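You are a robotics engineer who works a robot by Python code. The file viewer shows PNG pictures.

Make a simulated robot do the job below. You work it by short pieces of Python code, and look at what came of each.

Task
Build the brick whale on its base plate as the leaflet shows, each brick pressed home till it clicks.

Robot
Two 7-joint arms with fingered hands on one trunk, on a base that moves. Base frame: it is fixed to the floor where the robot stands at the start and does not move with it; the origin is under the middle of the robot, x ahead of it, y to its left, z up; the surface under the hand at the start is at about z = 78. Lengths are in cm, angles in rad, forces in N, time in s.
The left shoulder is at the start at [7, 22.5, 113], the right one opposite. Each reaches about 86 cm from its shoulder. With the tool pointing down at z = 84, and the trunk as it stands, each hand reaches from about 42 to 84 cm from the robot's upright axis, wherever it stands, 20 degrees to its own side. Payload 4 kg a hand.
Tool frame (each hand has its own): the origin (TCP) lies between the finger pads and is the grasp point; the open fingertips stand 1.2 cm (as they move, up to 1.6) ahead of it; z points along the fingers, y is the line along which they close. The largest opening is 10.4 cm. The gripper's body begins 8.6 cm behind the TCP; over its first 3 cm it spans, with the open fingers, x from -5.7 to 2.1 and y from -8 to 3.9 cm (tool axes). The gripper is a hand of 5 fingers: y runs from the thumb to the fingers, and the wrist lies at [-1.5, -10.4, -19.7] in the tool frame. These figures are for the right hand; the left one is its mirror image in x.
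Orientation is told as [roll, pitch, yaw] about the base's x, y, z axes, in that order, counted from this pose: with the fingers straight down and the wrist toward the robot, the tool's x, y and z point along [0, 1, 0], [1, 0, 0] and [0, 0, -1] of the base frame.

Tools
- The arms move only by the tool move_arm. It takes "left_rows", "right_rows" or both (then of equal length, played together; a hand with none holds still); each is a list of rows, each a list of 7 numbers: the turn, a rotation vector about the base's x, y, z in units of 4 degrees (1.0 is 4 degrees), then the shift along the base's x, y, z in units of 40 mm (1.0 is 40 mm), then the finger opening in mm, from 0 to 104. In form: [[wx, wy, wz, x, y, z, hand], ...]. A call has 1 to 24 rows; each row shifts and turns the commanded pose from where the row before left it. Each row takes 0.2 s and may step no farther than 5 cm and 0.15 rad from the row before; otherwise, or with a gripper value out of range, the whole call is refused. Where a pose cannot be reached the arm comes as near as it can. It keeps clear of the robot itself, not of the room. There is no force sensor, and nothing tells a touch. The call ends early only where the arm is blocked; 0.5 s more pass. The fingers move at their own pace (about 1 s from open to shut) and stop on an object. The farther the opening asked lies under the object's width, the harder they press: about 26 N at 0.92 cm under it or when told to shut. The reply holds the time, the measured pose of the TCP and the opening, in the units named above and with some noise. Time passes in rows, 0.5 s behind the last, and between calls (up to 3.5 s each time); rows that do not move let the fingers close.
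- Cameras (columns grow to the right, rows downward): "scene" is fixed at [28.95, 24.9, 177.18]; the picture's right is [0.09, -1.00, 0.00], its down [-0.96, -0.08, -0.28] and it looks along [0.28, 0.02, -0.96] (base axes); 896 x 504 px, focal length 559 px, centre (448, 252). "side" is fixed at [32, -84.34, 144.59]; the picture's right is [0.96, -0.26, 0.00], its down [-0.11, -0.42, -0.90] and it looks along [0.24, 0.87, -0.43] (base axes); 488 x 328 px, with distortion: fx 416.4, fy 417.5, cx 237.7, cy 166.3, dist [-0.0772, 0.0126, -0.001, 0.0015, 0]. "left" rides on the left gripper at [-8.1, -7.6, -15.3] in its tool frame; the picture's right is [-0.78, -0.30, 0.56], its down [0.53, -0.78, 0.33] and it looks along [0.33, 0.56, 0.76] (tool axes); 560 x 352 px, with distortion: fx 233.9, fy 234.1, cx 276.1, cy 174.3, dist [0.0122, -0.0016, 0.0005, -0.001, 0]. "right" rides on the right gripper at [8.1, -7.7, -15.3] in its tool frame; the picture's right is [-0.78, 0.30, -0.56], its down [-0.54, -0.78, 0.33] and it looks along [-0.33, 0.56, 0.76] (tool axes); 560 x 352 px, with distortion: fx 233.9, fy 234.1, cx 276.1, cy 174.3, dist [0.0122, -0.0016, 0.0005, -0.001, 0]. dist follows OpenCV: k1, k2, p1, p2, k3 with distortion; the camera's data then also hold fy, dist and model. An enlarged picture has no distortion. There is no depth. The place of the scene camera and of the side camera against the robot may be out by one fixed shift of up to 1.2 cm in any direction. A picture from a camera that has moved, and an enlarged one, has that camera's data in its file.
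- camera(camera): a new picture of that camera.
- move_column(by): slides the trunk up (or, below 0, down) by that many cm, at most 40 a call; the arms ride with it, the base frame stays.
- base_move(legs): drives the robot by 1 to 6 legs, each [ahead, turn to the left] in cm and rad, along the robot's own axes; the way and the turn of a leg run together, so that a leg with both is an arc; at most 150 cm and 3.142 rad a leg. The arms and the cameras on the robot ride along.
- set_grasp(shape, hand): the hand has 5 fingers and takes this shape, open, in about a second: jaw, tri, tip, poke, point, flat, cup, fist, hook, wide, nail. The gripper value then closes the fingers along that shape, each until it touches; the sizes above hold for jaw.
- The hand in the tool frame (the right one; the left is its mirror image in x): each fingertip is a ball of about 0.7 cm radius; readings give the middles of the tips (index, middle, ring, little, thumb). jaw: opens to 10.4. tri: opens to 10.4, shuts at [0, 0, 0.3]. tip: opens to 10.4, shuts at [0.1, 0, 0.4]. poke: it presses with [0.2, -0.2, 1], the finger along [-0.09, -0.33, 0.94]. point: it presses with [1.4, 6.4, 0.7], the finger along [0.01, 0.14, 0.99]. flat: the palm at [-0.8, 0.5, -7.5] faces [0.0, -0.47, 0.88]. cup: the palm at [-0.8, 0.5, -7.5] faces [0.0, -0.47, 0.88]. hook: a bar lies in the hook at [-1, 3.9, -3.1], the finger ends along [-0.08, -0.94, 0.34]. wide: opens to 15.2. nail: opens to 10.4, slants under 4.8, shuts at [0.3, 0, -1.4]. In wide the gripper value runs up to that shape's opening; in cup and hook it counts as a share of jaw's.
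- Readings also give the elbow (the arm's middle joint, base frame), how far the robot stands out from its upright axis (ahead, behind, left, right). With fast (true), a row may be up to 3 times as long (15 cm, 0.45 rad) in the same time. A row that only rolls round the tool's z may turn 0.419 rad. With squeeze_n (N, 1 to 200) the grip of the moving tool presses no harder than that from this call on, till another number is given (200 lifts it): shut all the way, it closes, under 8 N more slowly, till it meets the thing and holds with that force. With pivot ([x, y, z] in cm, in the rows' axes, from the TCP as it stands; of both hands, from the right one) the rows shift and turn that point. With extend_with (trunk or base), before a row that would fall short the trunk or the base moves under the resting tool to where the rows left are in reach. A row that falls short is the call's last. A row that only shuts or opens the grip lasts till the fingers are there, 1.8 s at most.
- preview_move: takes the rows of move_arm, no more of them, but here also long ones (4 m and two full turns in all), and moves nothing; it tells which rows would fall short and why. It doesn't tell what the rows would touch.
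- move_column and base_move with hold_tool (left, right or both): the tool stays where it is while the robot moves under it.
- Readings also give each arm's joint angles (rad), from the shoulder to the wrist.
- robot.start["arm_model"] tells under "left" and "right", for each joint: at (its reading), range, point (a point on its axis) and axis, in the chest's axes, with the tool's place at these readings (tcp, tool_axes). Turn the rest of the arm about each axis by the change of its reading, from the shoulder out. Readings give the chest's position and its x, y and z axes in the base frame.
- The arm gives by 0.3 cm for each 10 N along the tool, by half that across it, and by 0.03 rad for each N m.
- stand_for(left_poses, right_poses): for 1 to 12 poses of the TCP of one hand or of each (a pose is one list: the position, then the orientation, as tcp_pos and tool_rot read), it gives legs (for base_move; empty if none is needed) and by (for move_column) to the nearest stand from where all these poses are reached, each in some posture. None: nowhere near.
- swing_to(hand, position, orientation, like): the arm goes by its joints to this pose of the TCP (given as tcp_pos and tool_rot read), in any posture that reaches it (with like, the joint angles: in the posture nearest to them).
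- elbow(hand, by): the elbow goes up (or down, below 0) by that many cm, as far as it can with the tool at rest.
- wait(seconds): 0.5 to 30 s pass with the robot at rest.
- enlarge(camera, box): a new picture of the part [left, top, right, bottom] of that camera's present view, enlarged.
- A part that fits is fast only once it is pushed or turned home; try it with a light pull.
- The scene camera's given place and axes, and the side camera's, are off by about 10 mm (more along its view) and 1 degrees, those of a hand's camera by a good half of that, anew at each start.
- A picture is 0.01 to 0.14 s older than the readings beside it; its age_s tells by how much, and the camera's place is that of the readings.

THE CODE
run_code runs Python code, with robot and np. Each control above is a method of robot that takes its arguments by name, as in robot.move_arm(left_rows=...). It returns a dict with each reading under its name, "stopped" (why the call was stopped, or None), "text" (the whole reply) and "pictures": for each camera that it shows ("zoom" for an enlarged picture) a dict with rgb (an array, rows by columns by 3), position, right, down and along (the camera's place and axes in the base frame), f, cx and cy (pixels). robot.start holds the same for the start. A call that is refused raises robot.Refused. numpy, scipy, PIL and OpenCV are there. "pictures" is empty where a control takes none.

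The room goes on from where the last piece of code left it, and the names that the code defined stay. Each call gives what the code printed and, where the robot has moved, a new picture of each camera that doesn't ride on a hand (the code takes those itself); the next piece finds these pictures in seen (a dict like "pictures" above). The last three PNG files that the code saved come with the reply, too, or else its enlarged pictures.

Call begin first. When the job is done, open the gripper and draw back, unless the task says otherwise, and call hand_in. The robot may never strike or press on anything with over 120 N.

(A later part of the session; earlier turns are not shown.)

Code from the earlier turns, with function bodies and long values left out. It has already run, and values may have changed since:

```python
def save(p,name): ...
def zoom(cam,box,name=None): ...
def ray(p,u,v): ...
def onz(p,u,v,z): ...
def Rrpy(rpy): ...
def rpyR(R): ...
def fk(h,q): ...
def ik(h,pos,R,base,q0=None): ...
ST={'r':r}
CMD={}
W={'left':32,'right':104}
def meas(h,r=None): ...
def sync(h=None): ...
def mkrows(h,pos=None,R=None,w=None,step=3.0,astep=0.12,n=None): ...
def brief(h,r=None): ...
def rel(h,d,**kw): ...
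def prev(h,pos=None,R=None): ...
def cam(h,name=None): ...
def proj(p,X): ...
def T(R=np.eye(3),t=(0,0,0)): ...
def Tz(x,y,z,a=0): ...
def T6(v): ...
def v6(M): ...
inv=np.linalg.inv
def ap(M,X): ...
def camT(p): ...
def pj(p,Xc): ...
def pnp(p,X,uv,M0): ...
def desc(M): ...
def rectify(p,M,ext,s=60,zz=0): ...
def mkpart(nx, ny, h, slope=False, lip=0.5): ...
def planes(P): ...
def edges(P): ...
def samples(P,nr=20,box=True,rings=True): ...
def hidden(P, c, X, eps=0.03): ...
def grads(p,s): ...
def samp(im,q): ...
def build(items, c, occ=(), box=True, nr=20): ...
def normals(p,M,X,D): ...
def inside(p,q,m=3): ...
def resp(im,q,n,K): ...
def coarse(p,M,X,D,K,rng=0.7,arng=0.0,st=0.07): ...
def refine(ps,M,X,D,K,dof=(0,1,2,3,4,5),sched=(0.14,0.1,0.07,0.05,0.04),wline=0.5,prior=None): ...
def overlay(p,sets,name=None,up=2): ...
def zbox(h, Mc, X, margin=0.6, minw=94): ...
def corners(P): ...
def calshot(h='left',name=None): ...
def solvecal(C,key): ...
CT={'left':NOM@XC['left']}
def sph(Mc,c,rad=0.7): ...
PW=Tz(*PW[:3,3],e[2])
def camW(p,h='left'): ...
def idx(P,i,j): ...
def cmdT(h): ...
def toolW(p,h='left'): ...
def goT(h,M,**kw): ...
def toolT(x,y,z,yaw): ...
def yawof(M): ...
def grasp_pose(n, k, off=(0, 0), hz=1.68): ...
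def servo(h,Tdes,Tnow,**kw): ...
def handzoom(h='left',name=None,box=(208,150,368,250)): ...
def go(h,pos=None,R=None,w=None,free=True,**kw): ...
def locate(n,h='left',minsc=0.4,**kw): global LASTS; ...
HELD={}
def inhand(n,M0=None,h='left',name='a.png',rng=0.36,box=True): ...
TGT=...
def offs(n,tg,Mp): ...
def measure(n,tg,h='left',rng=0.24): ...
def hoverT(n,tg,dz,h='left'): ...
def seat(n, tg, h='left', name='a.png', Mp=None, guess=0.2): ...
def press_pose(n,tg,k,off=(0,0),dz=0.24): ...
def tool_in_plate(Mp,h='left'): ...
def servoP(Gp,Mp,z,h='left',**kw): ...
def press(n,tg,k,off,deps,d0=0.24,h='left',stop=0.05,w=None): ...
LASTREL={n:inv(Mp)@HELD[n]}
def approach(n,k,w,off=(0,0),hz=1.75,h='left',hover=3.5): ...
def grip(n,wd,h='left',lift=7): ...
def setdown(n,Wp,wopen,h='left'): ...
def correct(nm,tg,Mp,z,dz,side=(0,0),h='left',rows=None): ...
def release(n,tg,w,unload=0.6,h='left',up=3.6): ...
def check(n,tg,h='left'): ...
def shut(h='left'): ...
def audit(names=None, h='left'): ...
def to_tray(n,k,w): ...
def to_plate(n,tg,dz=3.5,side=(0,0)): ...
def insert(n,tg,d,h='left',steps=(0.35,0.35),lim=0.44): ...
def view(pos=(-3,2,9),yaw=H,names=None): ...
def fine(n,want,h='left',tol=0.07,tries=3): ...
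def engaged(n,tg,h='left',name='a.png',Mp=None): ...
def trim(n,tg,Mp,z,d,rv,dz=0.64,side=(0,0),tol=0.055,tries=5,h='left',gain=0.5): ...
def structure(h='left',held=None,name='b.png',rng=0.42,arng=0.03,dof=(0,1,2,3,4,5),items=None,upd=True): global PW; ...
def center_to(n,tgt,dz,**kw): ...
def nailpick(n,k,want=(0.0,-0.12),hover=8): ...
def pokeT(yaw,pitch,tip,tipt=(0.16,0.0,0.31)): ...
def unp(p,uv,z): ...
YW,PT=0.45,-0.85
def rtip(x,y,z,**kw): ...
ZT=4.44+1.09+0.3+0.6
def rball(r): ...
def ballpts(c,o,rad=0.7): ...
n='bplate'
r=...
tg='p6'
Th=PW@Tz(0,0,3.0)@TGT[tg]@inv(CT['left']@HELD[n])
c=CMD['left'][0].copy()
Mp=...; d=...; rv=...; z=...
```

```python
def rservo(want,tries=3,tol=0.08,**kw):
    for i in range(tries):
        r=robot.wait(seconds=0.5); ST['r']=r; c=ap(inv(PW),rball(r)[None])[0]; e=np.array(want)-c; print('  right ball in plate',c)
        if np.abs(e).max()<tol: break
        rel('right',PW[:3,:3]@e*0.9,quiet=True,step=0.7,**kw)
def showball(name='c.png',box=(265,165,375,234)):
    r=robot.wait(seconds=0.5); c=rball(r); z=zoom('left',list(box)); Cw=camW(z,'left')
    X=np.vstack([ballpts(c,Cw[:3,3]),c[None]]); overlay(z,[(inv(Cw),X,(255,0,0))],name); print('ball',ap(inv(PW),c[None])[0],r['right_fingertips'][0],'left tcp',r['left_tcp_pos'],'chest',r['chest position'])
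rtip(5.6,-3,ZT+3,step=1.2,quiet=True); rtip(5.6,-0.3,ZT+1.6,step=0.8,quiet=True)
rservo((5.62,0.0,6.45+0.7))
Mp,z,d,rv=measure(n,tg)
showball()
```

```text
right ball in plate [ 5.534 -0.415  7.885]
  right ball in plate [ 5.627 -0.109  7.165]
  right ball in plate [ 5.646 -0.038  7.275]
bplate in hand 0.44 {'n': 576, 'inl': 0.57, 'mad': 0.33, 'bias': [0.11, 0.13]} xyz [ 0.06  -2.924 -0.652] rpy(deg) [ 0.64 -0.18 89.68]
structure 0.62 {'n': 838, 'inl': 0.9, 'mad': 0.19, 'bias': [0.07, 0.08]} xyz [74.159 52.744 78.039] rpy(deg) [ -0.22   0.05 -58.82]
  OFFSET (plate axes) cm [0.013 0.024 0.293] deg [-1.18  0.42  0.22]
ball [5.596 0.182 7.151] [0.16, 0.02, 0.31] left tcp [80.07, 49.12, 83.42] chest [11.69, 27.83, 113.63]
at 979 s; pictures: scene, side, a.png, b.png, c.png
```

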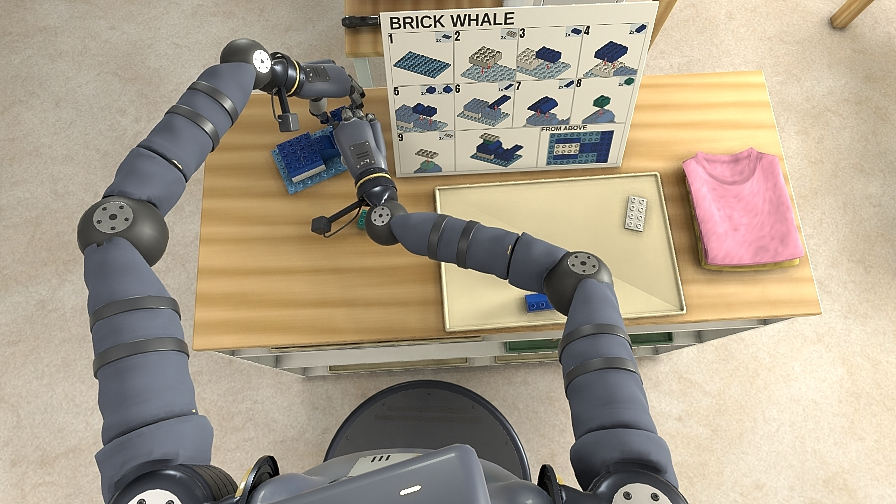

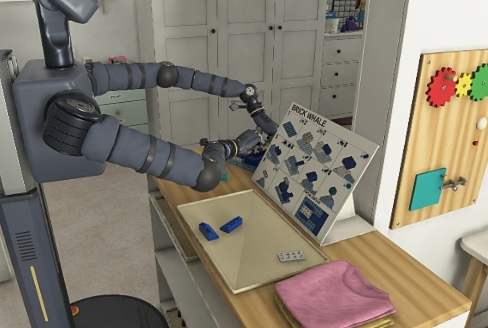

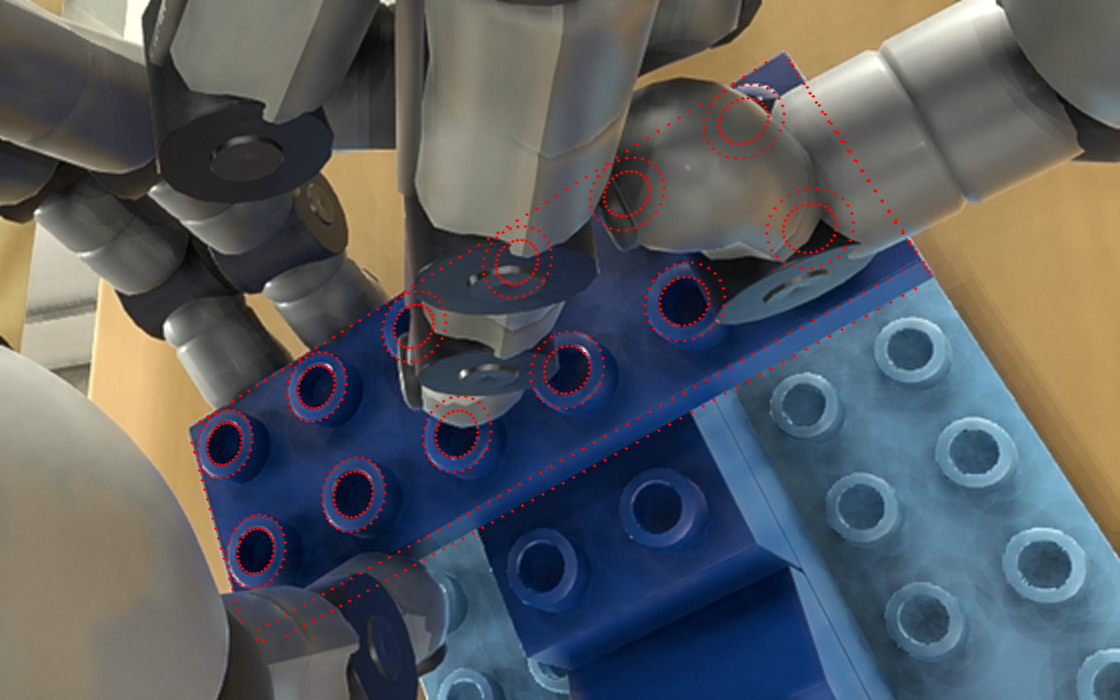

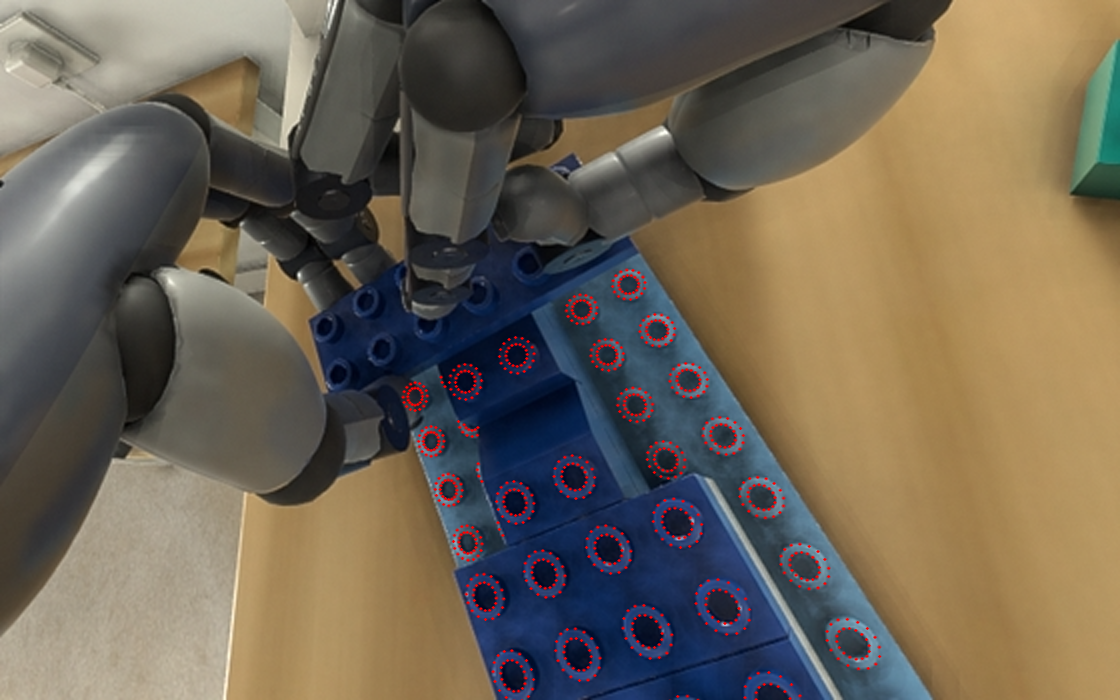

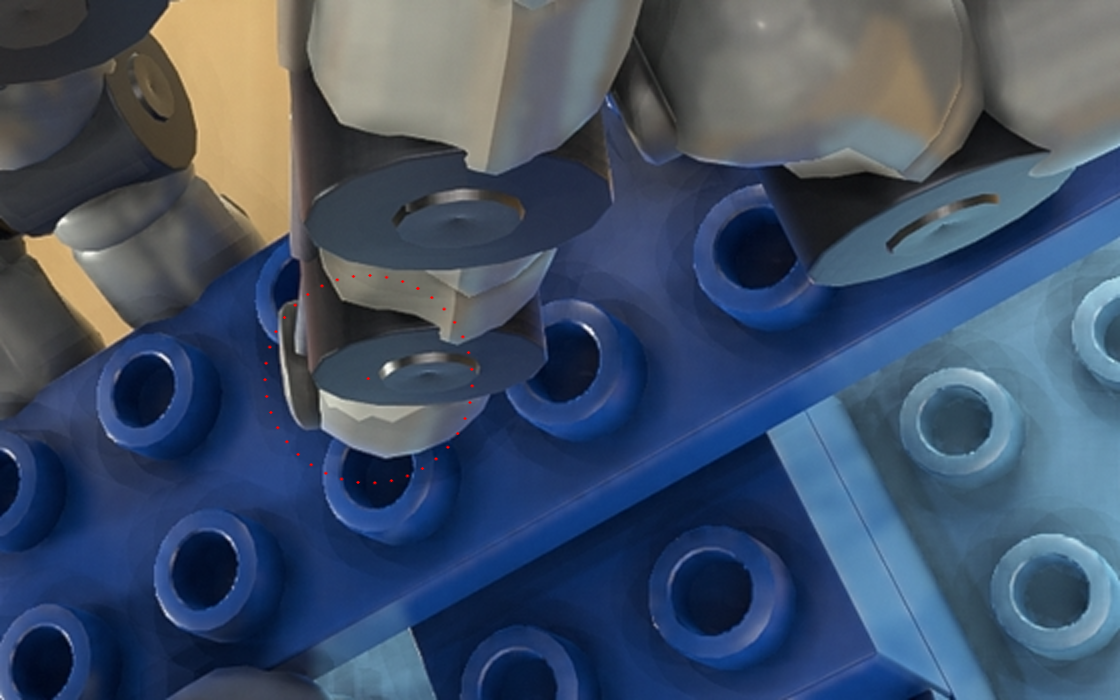

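```python
def both(dl,dr):
    rl=[[0,0,0,*(np.array(dl)/4/2),W['left']]]*2; rr=[[0,0,0,*(np.array(dr)/4/2),0]]*2
    r=robot.move_arm(left_rows=[[float(x) for x in a] for a in rl],right_rows=[[float(x) for x in a] for a in rr]); ST['r']=r
    if r['stopped']: print('STOPPED',r['stopped'],r['text'][:500]); raise RuntimeError('stopped')
    CMD['left']=(CMD['left'][0]+np.array(dl),CMD['left'][1]); CMD['right']=(CMD['right'][0]+np.array(dr),CMD['right'][1]); return r
rel('right',[0,0,-0.65],n=2,quiet=True,free=False); showball('d.png')
rel('right',[0,0,-0.35],n=2,quiet=True,free=False); Mp,z,d,rv=measure(n,tg); showball('c.png')
```

```text
ball [5.56  0.122 6.431] [0.16, 0.02, 0.31] left tcp [80.07, 49.12, 83.43] chest [11.69, 27.83, 113.63]
bplate in hand 0.4 {'n': 562, 'inl': 0.54, 'mad': 0.33, 'bias': [0.04, 0.09]} xyz [ 0.046 -2.924 -0.691] rpy(deg) [ 0.77 -1.39 89.63]
structure 0.64 {'n': 831, 'inl': 0.9, 'mad': 0.18, 'bias': [0.05, 0.09]} xyz [74.171 52.739 78.028] rpy(deg) [ -0.27  -0.03 -58.85]
  OFFSET (plate axes) cm [0.001 0.013 0.281] deg [0.11 0.62 0.21]
ball [5.457 0.258 6.407] [0.2, 0.23, 0.3] left tcp [80.06, 49.12, 83.45] chest [11.67, 27.82, 113.63]
at 982 s; pictures: scene, side, a.png, b.png, c.png
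```

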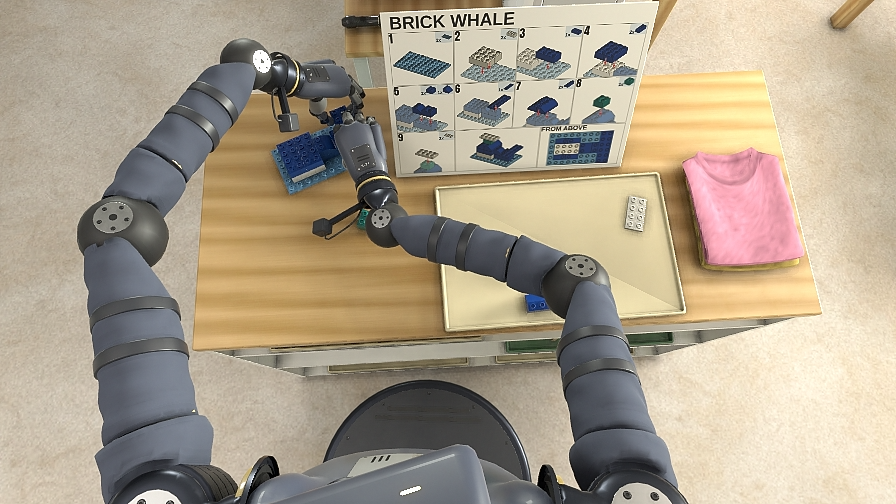

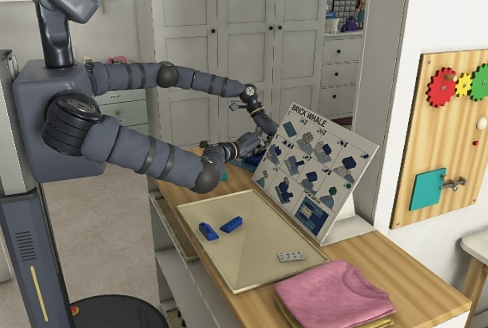

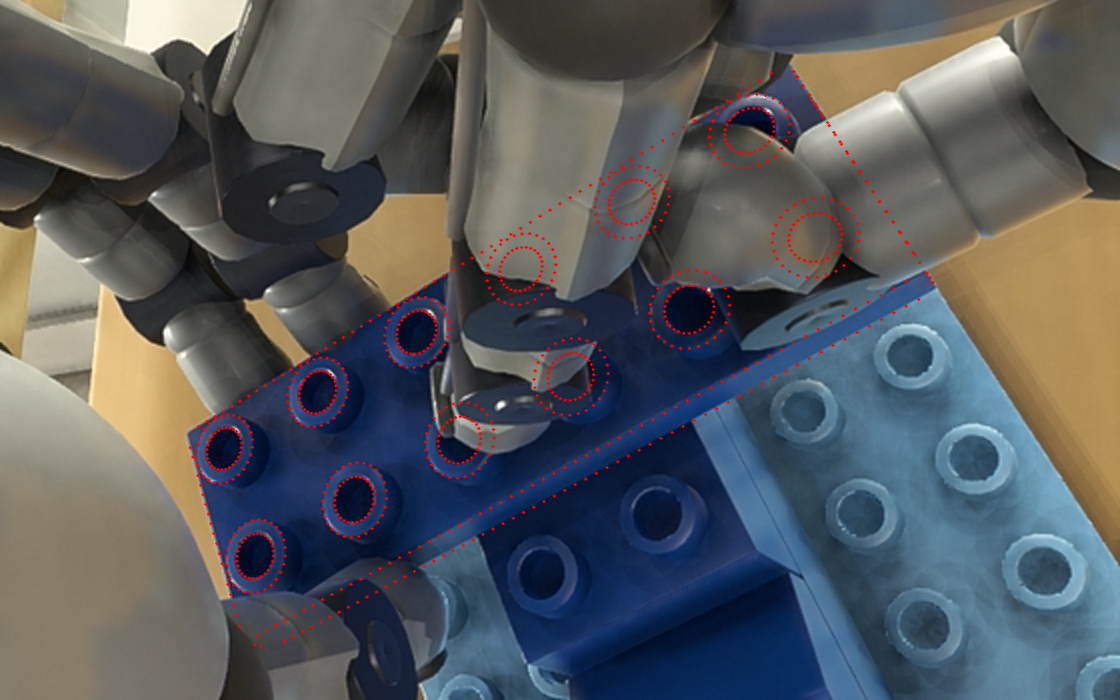

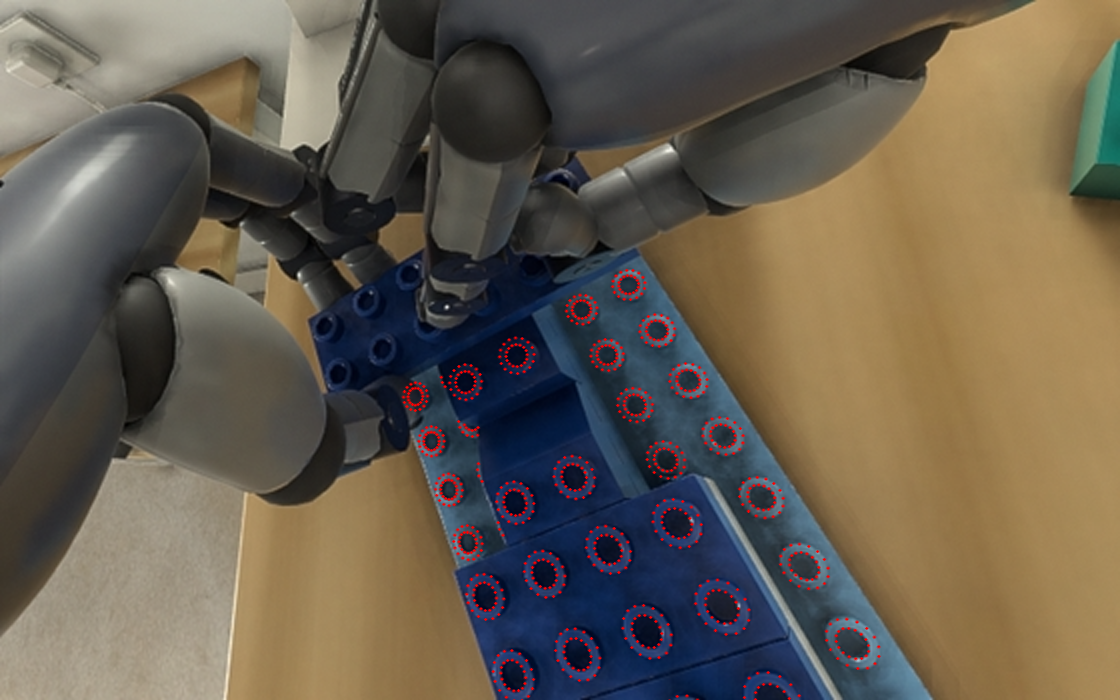

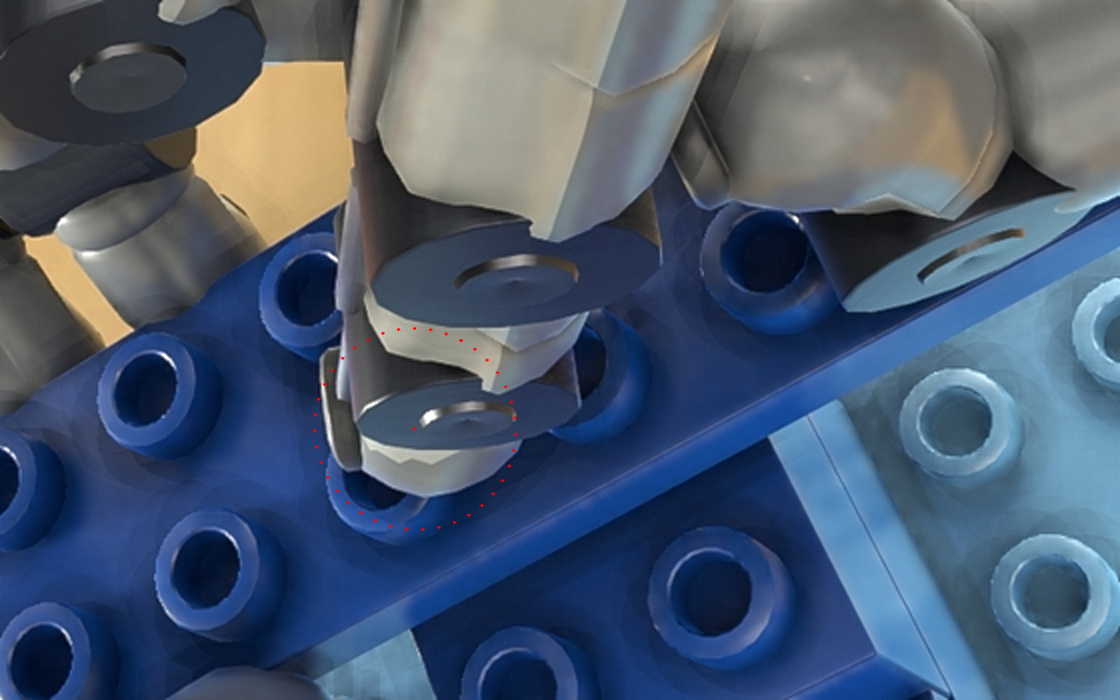

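```python
Yw=PW[:3,1]
for i,(dl,dr) in enumerate(((-0.1,-0.4),(-0.1,-0.35),(-0.05,-0.35))):
    both([0,0,dl],np.array([0,0,dr])-0.06*Yw); Mp,z,d,rv=measure(n,tg); showball('c.png')
    if d[2]<0.08 or np.abs(rv).max()>5: break
```

```text
bplate in hand 0.38 {'n': 568, 'inl': 0.52, 'mad': 0.33, 'bias': [0.02, 0.12]} xyz [ 0.052 -2.882 -0.772] rpy(deg) [ 1.1  -3.11 89.43]
structure 0.62 {'n': 827, 'inl': 0.9, 'mad': 0.19, 'bias': [0.04, 0.09]} xyz [74.188 52.9   78.124] rpy(deg) [ -0.16  -0.04 -58.73]
  OFFSET (plate axes) cm [-0.009  0.014  0.107] deg [1.85 0.93 0.09]
ball [5.653 0.048 6.15 ] [0.2, 0.16, 0.33] left tcp [79.92, 49.08, 83.32] chest [11.65, 27.81, 113.63]
bplate in hand 0.42 {'n': 570, 'inl': 0.52, 'mad': 0.34, 'bias': [0.05, 0.13]} xyz [ 0.089 -2.947 -0.735] rpy(deg) [ 0.74 -2.28 90.39]
structure 0.63 {'n': 830, 'inl': 0.91, 'mad': 0.2, 'bias': [0.05, 0.09]} xyz [74.057 52.993 78.097] rpy(deg) [ -0.15   0.16 -58.87]
  OFFSET (plate axes) cm [-0.009  0.025 -0.014] deg [1.02 0.54 1.01]
ball [5.856 0.103 6.027] [0.2, 0.16, 0.33] left tcp [79.95, 49.11, 83.12] chest [11.63, 27.9, 113.54]
at 986 s; pictures: scene, side, a.png, b.png, c.png
```

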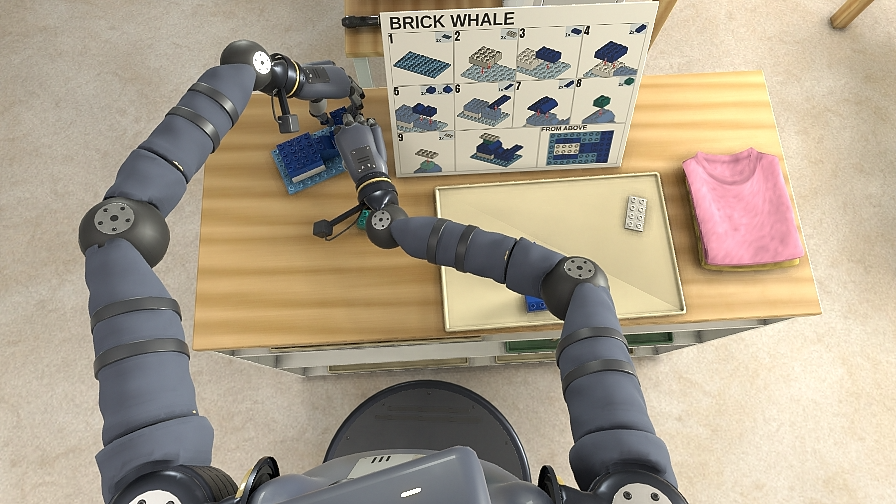

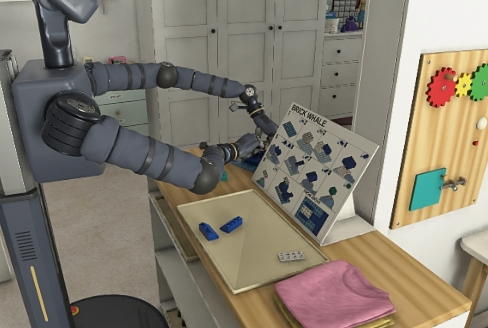

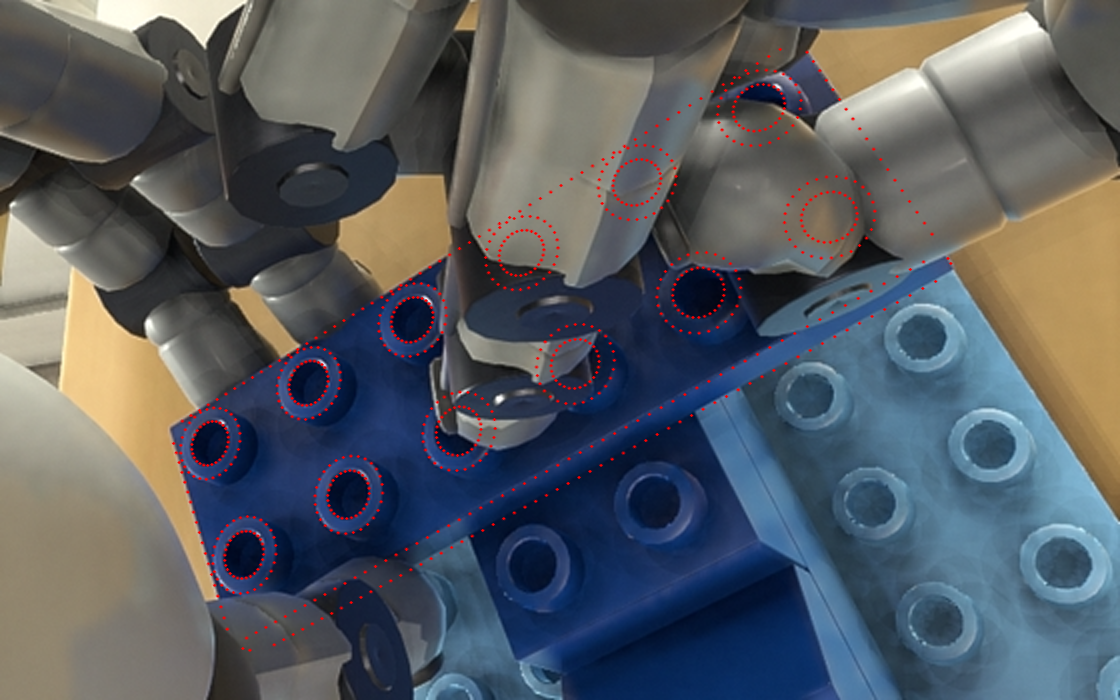

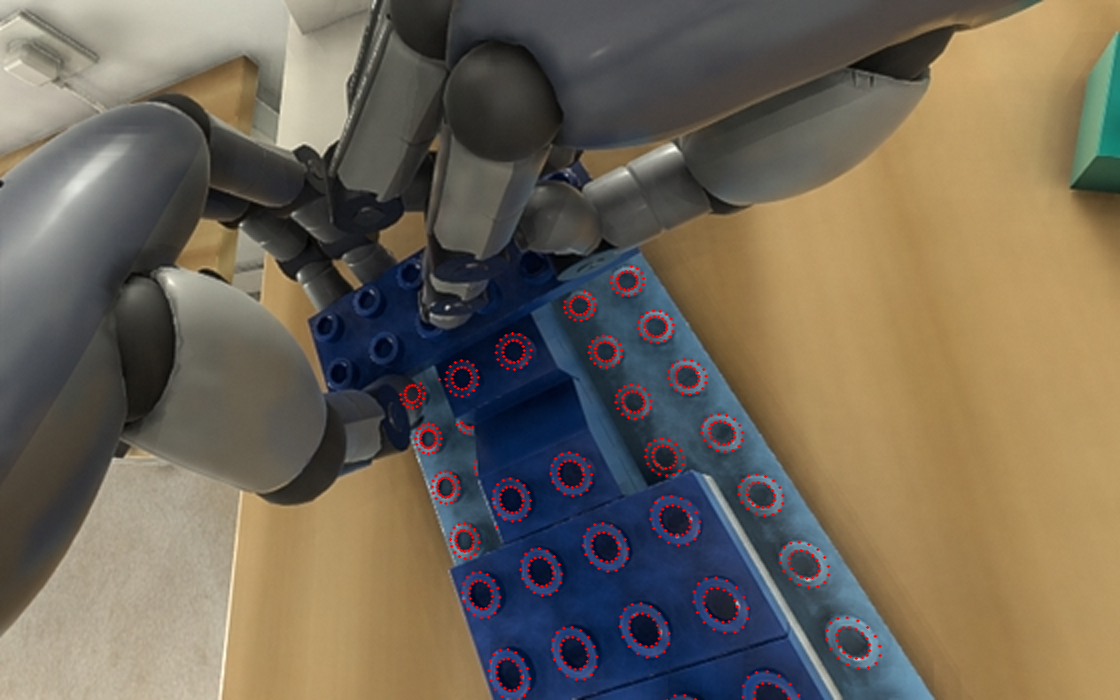

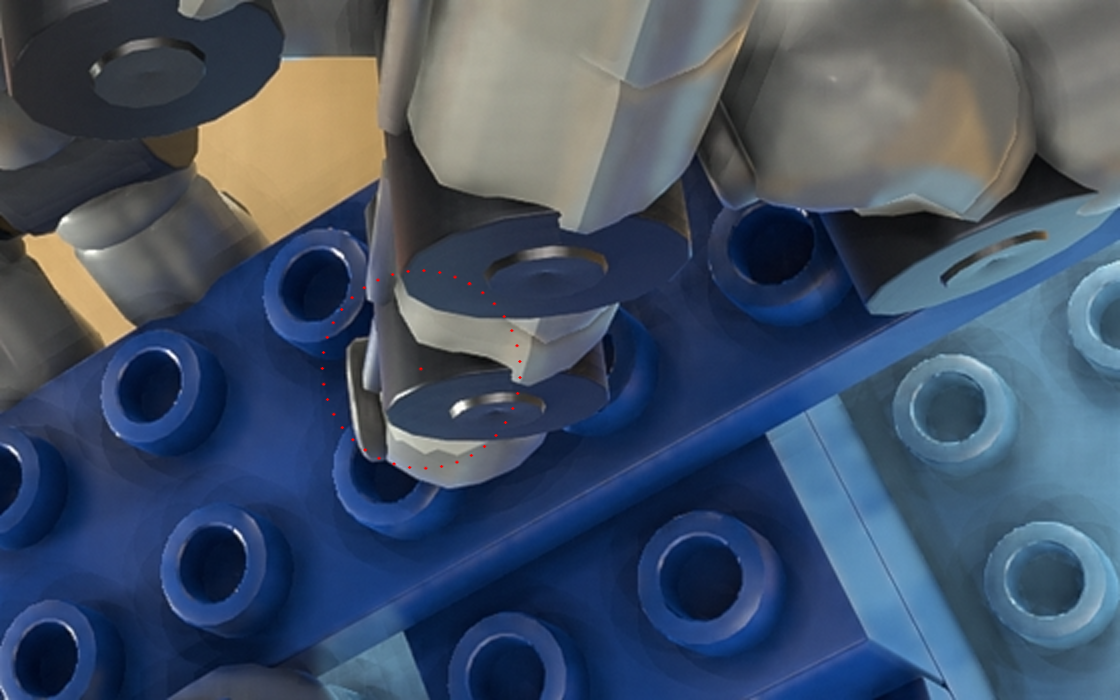

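```python
go('left',w=46,quiet=True,free=False); Mp,z,d,rv=measure(n,tg)
rel('right',[0,0,-0.25],n=2,quiet=True,free=False); Mp,z,d,rv=measure(n,tg)
rel('right',[0,0,2.2],step=0.7,quiet=True,free=False); rtip(5.6,-4,ZT+3.5,step=1.2,quiet=True); rtip(5.6,-7,ZT+6,step=1.5,quiet=True)
Mp,z,d,rv=measure(n,tg)
```

```text
bplate in hand 0.42 {'n': 576, 'inl': 0.55, 'mad': 0.31, 'bias': [0.06, 0.12]} xyz [ 0.108 -2.979 -0.711] rpy(deg) [ 0.36 -2.4  89.98]
structure 0.65 {'n': 838, 'inl': 0.91, 'mad': 0.19, 'bias': [0.09, 0.08]} xyz [74.051 53.002 78.088] rpy(deg) [ -0.11   0.15 -58.91]
  OFFSET (plate axes) cm [ 0.012  0.02  -0.019] deg [1.07 0.2  0.66]
bplate in hand 0.44 {'n': 582, 'inl': 0.56, 'mad': 0.33, 'bias': [0.06, 0.09]} xyz [ 0.146 -2.966 -0.733] rpy(deg) [ 0.5  -2.55 89.91]
structure 0.64 {'n': 836, 'inl': 0.91, 'mad': 0.2, 'bias': [0.05, 0.09]} xyz [74.04  52.996 78.097] rpy(deg) [ -0.13   0.15 -58.88]
  OFFSET (plate axes) cm [ 0.016  0.021 -0.036] deg [1.25 0.31 0.57]
bplate in hand 0.81 {'n': 876, 'inl': 0.91, 'mad': 0.22, 'bias': [0.05, 0.15]} xyz [ 0.088 -3.05  -0.639] rpy(deg) [ 0.71 -2.89 89.92]
structure 0.64 {'n': 850, 'inl': 0.93, 'mad': 0.17, 'bias': [0.07, 0.08]} xyz [74.079 52.945 77.982] rpy(deg) [ -0.02   0.15 -58.75]
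  OFFSET (plate axes) cm [-0.007  0.008  0.001] deg [1.47 0.48 0.56]
at 994 s; pictures: scene, side, a.png, b.png
```

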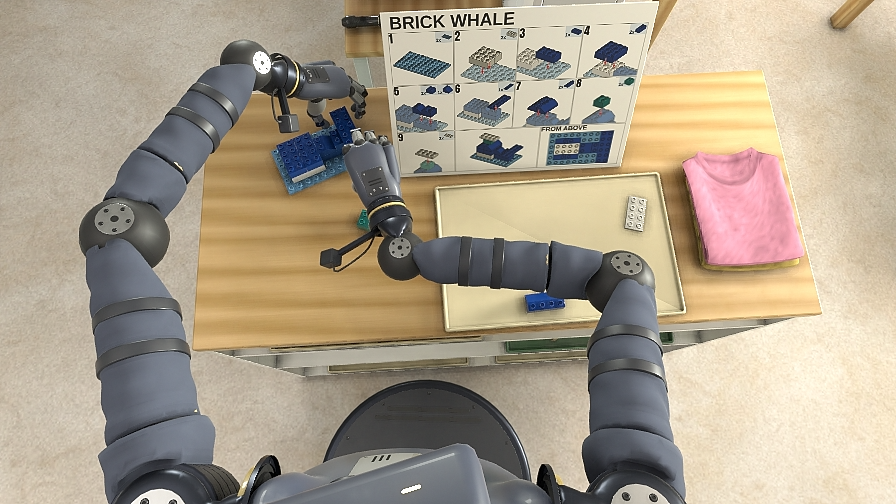

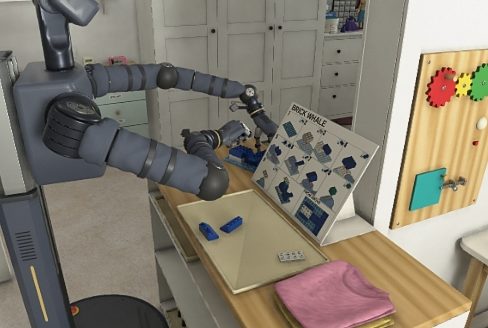

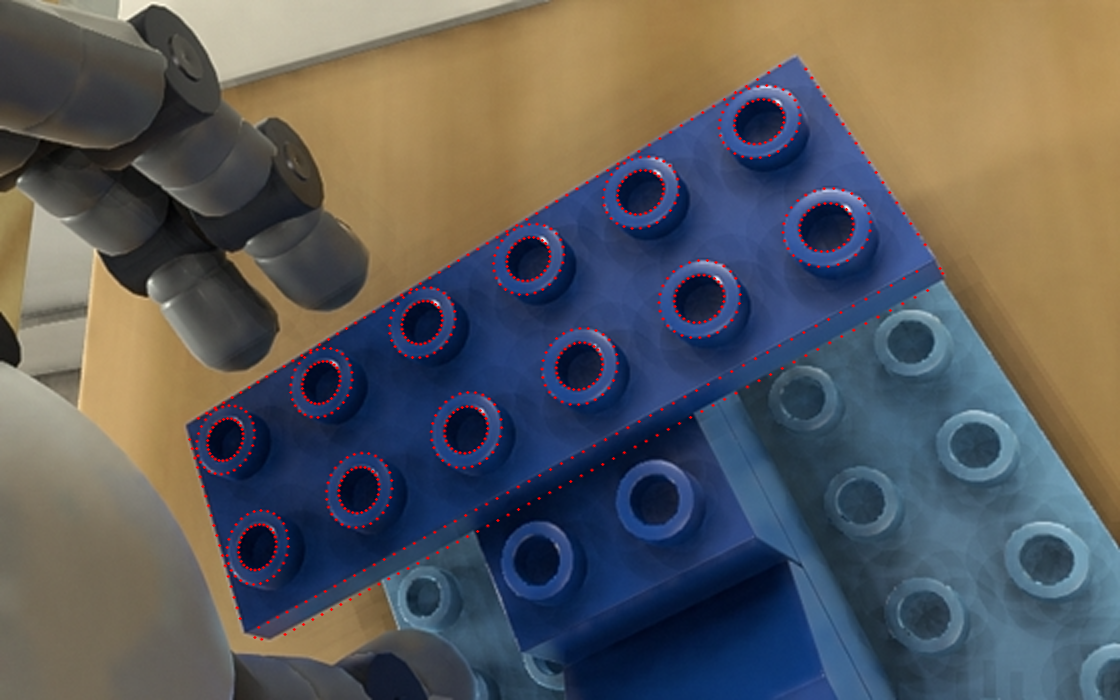

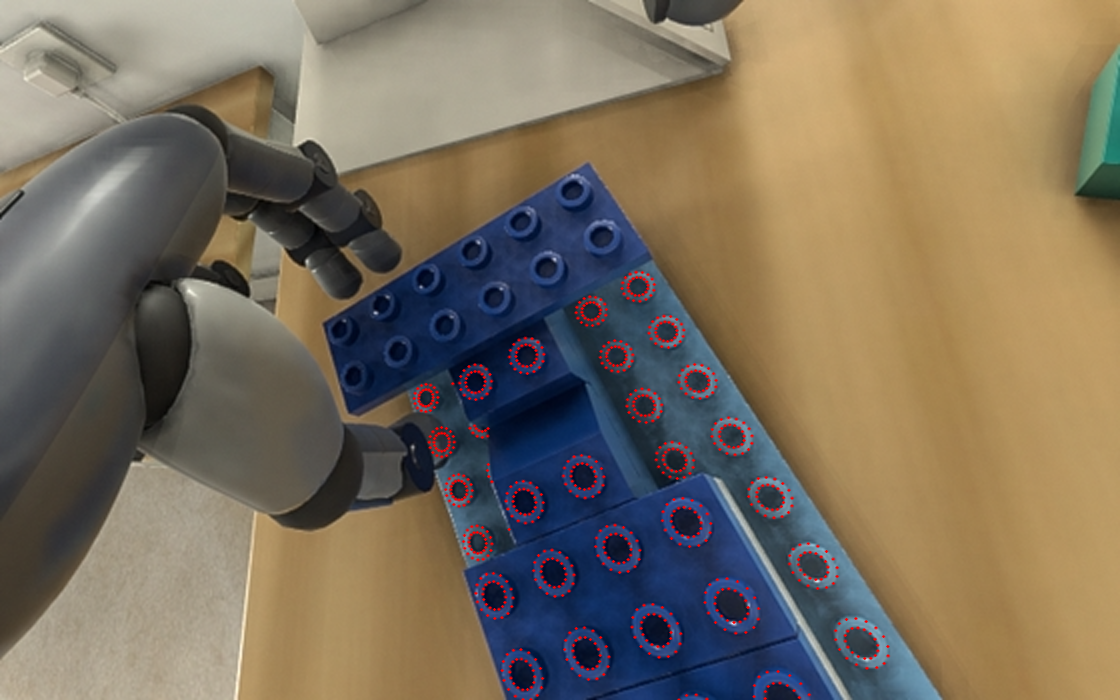

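```python
def lrel(dp,**kw):
    rel('left',dp,quiet=True,**kw); robot.wait(seconds=0.5); p=cam('left'); HELD[n]=inv(camW(p,'left'))@PW@LASTREL[n]
    Mp,z=structure('left',held=n); HELD[n]=Mp@LASTREL[n]
LASTREL[n]=inv(Mp)@HELD[n]
lrel(np.array([0,0,2.0]),step=0.7); lrel(1.2*Yw,step=0.7)
Mp,z,d,rv=measure(n,tg)
rtip(5.6,-3,ZT+3,step=1.2,quiet=True); rtip(5.6,0.5,ZT+1.2,step=0.8,quiet=True)
rservo((5.62,0.95,6.2+0.6)); showball()
```

```text
structure 0.68 {'n': 897, 'inl': 0.95, 'mad': 0.16, 'bias': [0.07, 0.08]} xyz [74.048 52.939 78.088] rpy(deg) [ -0.1    0.14 -58.83]
structure 0.72 {'n': 957, 'inl': 0.95, 'mad': 0.18, 'bias': [0.04, 0.06]} xyz [74.059 52.837 78.106] rpy(deg) [ -0.08   0.19 -58.87]
bplate in hand 0.86 {'n': 881, 'inl': 0.92, 'mad': 0.2, 'bias': [0.02, 0.15]} xyz [ 0.025 -4.101 -2.776] rpy(deg) [ 0.72 -2.85 89.89]
structure 0.72 {'n': 967, 'inl': 0.95, 'mad': 0.17, 'bias': [0.05, 0.06]} xyz [74.058 52.841 78.107] rpy(deg) [ -0.08   0.18 -58.87]
  OFFSET (plate axes) cm [-0.01   0.008 -0.001] deg [1.44 0.5  0.56]
  right ball in plate [5.44  0.222 7.599]
  right ball in plate [5.519 0.876 6.829]
  right ball in plate [5.739 0.988 6.829]
ball [5.652 0.959 6.759] [0.22, -0.04, 0.28] left tcp [80.99, 49.67, 85.15] chest [11.72, 27.91, 113.07]
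at 1004 s; pictures: scene, side, a.png, b.png, c.png
```

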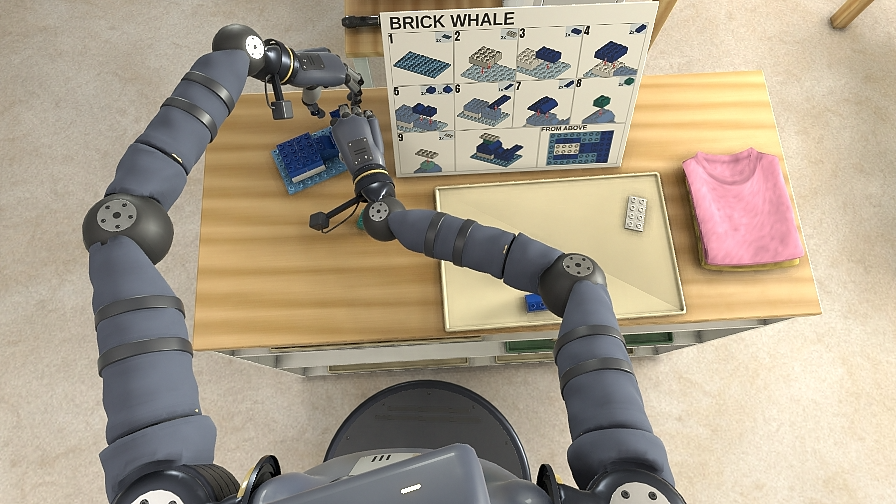

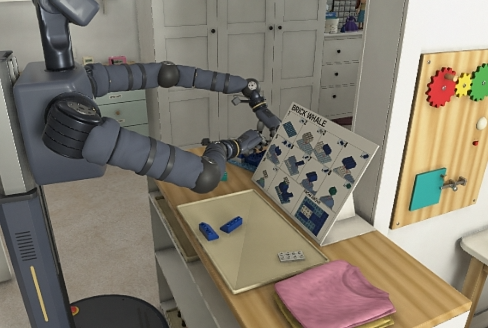

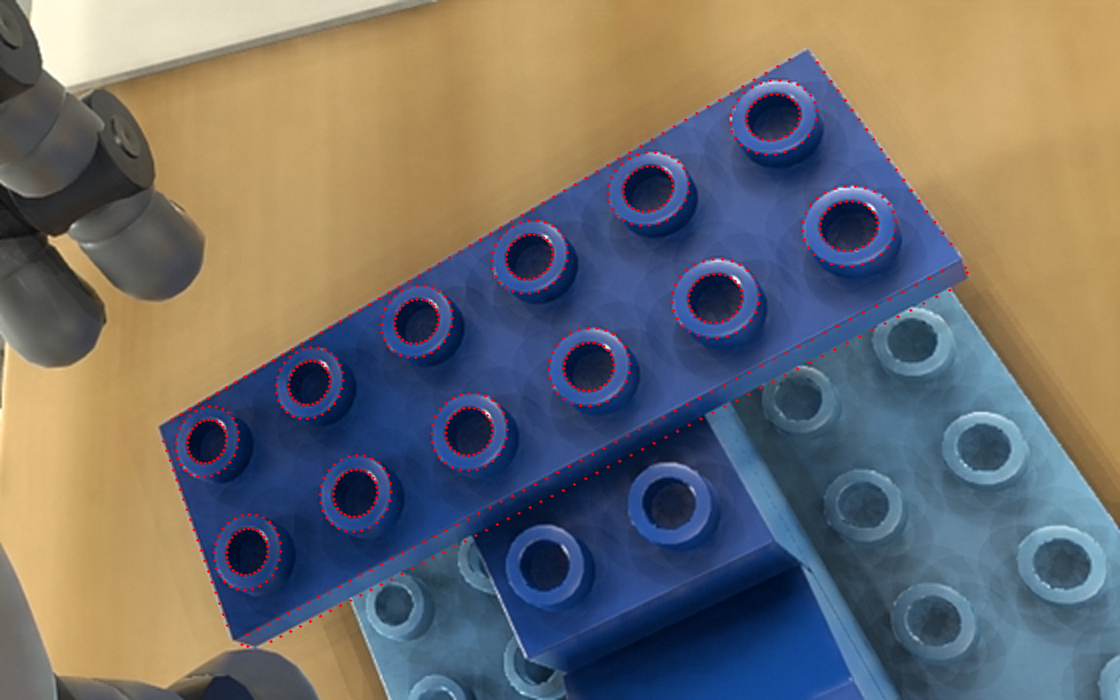

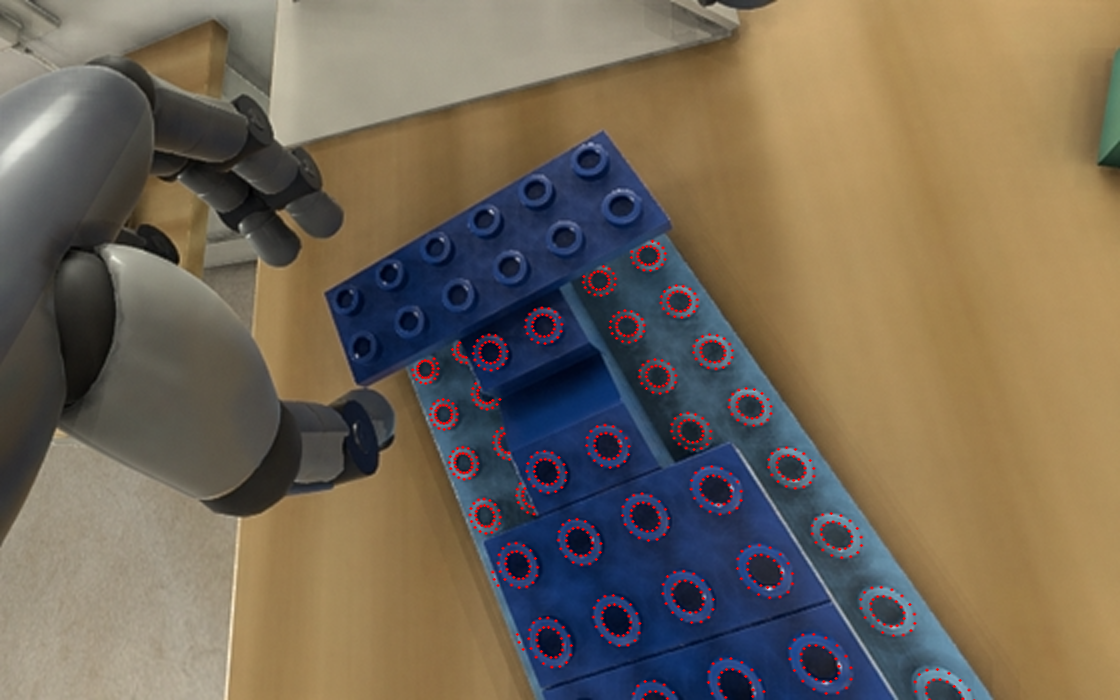

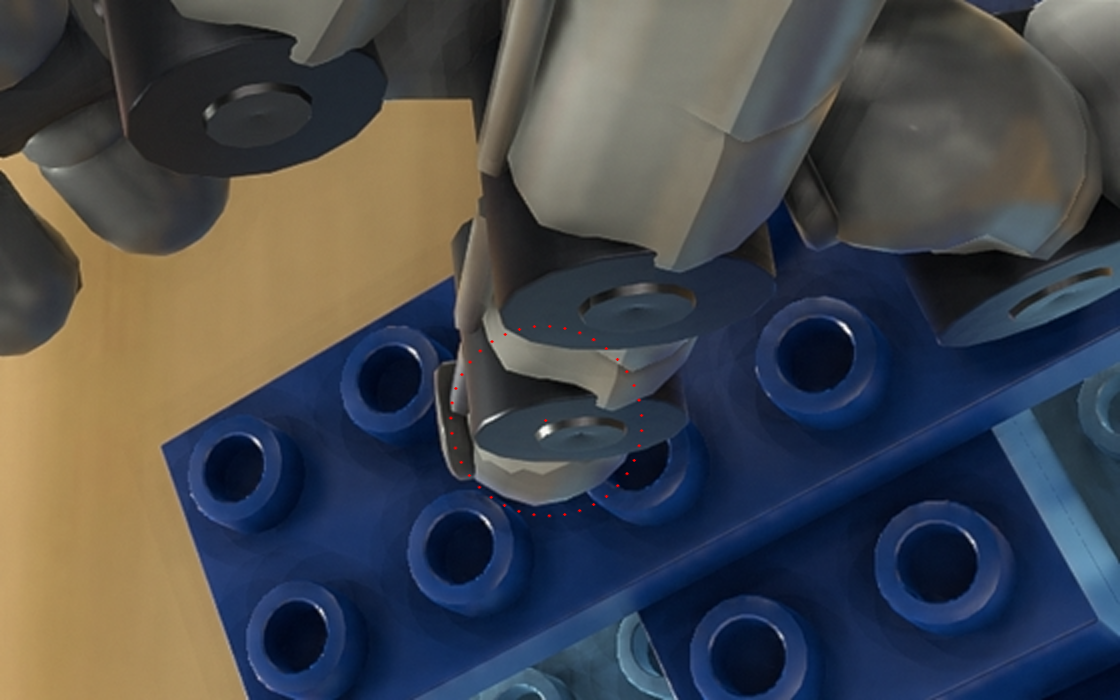

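```python
Xw=PW[:3,0]
rel('right',np.array([0,0,-0.55])-0.15*Yw-0.05*Xw,n=2,quiet=True,free=False); showball('d.png')
for dz in (-0.4,-0.35,-0.25):
    rel('right',np.array([0,0,dz])-0.05*Yw,n=2,quiet=True,free=False); Mp,z,d,rv=measure(n,tg); showball('c.png')
    if np.abs(rv).max()>2.5: break
rel('right',[0,0,2.2],step=0.7,quiet=True,free=False); rtip(5.6,-4,ZT+3.5,step=1.2,quiet=True); rtip(5.6,-7,ZT+6,step=1.5,quiet=True)
Mp,z,d,rv=measure(n,tg)
```

```text
ball [5.664 0.671 6.329] [0.22, -0.04, 0.28] left tcp [80.99, 49.67, 85.15] chest [11.72, 27.91, 113.07]
bplate in hand 0.3 {'n': 484, 'inl': 0.47, 'mad': 0.37, 'bias': [0.11, 0.13]} xyz [ 0.043 -4.068 -2.797] rpy(deg) [ 0.4  -2.48 89.7 ]
structure 0.71 {'n': 955, 'inl': 0.93, 'mad': 0.2, 'bias': [0.04, 0.05]} xyz [74.051 52.834 78.099] rpy(deg) [ -0.14   0.12 -58.86]
  OFFSET (plate axes) cm [ 0.008  0.004 -0.01 ] deg [1.14 0.23 0.35]
ball [5.629 0.904 6.021] [0.19, 0.09, 0.33] left tcp [80.96, 49.66, 85.17] chest [11.68, 27.9, 113.07]
bplate in hand 0.28 {'n': 499, 'inl': 0.47, 'mad': 0.32, 'bias': [0.04, 0.09]} xyz [ 0.064 -4.021 -2.909] rpy(deg) [ 0.24 -1.7  89.36]
structure 0.69 {'n': 944, 'inl': 0.93, 'mad': 0.2, 'bias': [0.03, 0.07]} xyz [74.116 52.93  78.047] rpy(deg) [ -0.11   0.05 -58.77]
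  OFFSET (plate axes) cm [ 0.021  0.018 -0.085] deg [0.4  0.06 0.01]
ball [5.768 0.761 5.875] [0.21, 0.09, 0.36] left tcp [80.98, 49.66, 85.12] chest [11.72, 27.91, 112.95]
bplate in hand 0.31 {'n': 478, 'inl': 0.42, 'mad': 0.52, 'bias': [-0.02, 0.11]} xyz [ 0.045 -3.965 -2.97 ] rpy(deg) [-1.61 -1.63 88.09]
structure 0.7 {'n': 945, 'inl': 0.92, 'mad': 0.21, 'bias': [0.02, 0.06]} xyz [74.116 52.928 78.053] rpy(deg) [ -0.1    0.07 -58.77]
  OFFSET (plate axes) cm [-0.002  0.042 -0.141] deg [ 0.33 -1.83 -1.26]
ball [5.749 0.773 5.869] [0.21, 0.09, 0.36] left tcp [80.95, 49.64, 85.15] chest [11.68, 27.9, 112.95]
bplate in hand 0.26 {'n': 880, 'inl': 0.93, 'mad': 0.2, 'bias': [0.02, 0.16]} xyz [-0.066 -4.366 -2.803] rpy(deg) [ 0.77 -1.72 88.75]
structure 0.62 {'n': 947, 'inl': 0.94, 'mad': 0.18, 'bias': [0.07, 0.08]} xyz [74.022 52.864 78.061] rpy(deg) [ -0.05   0.06 -59.53]
  OFFSET (plate axes) cm [-0.012 -0.005 -0.018] deg [0.33 0.5  0.07]
at 1015 s; pictures: scene, side, c.png, a.png, b.png
```

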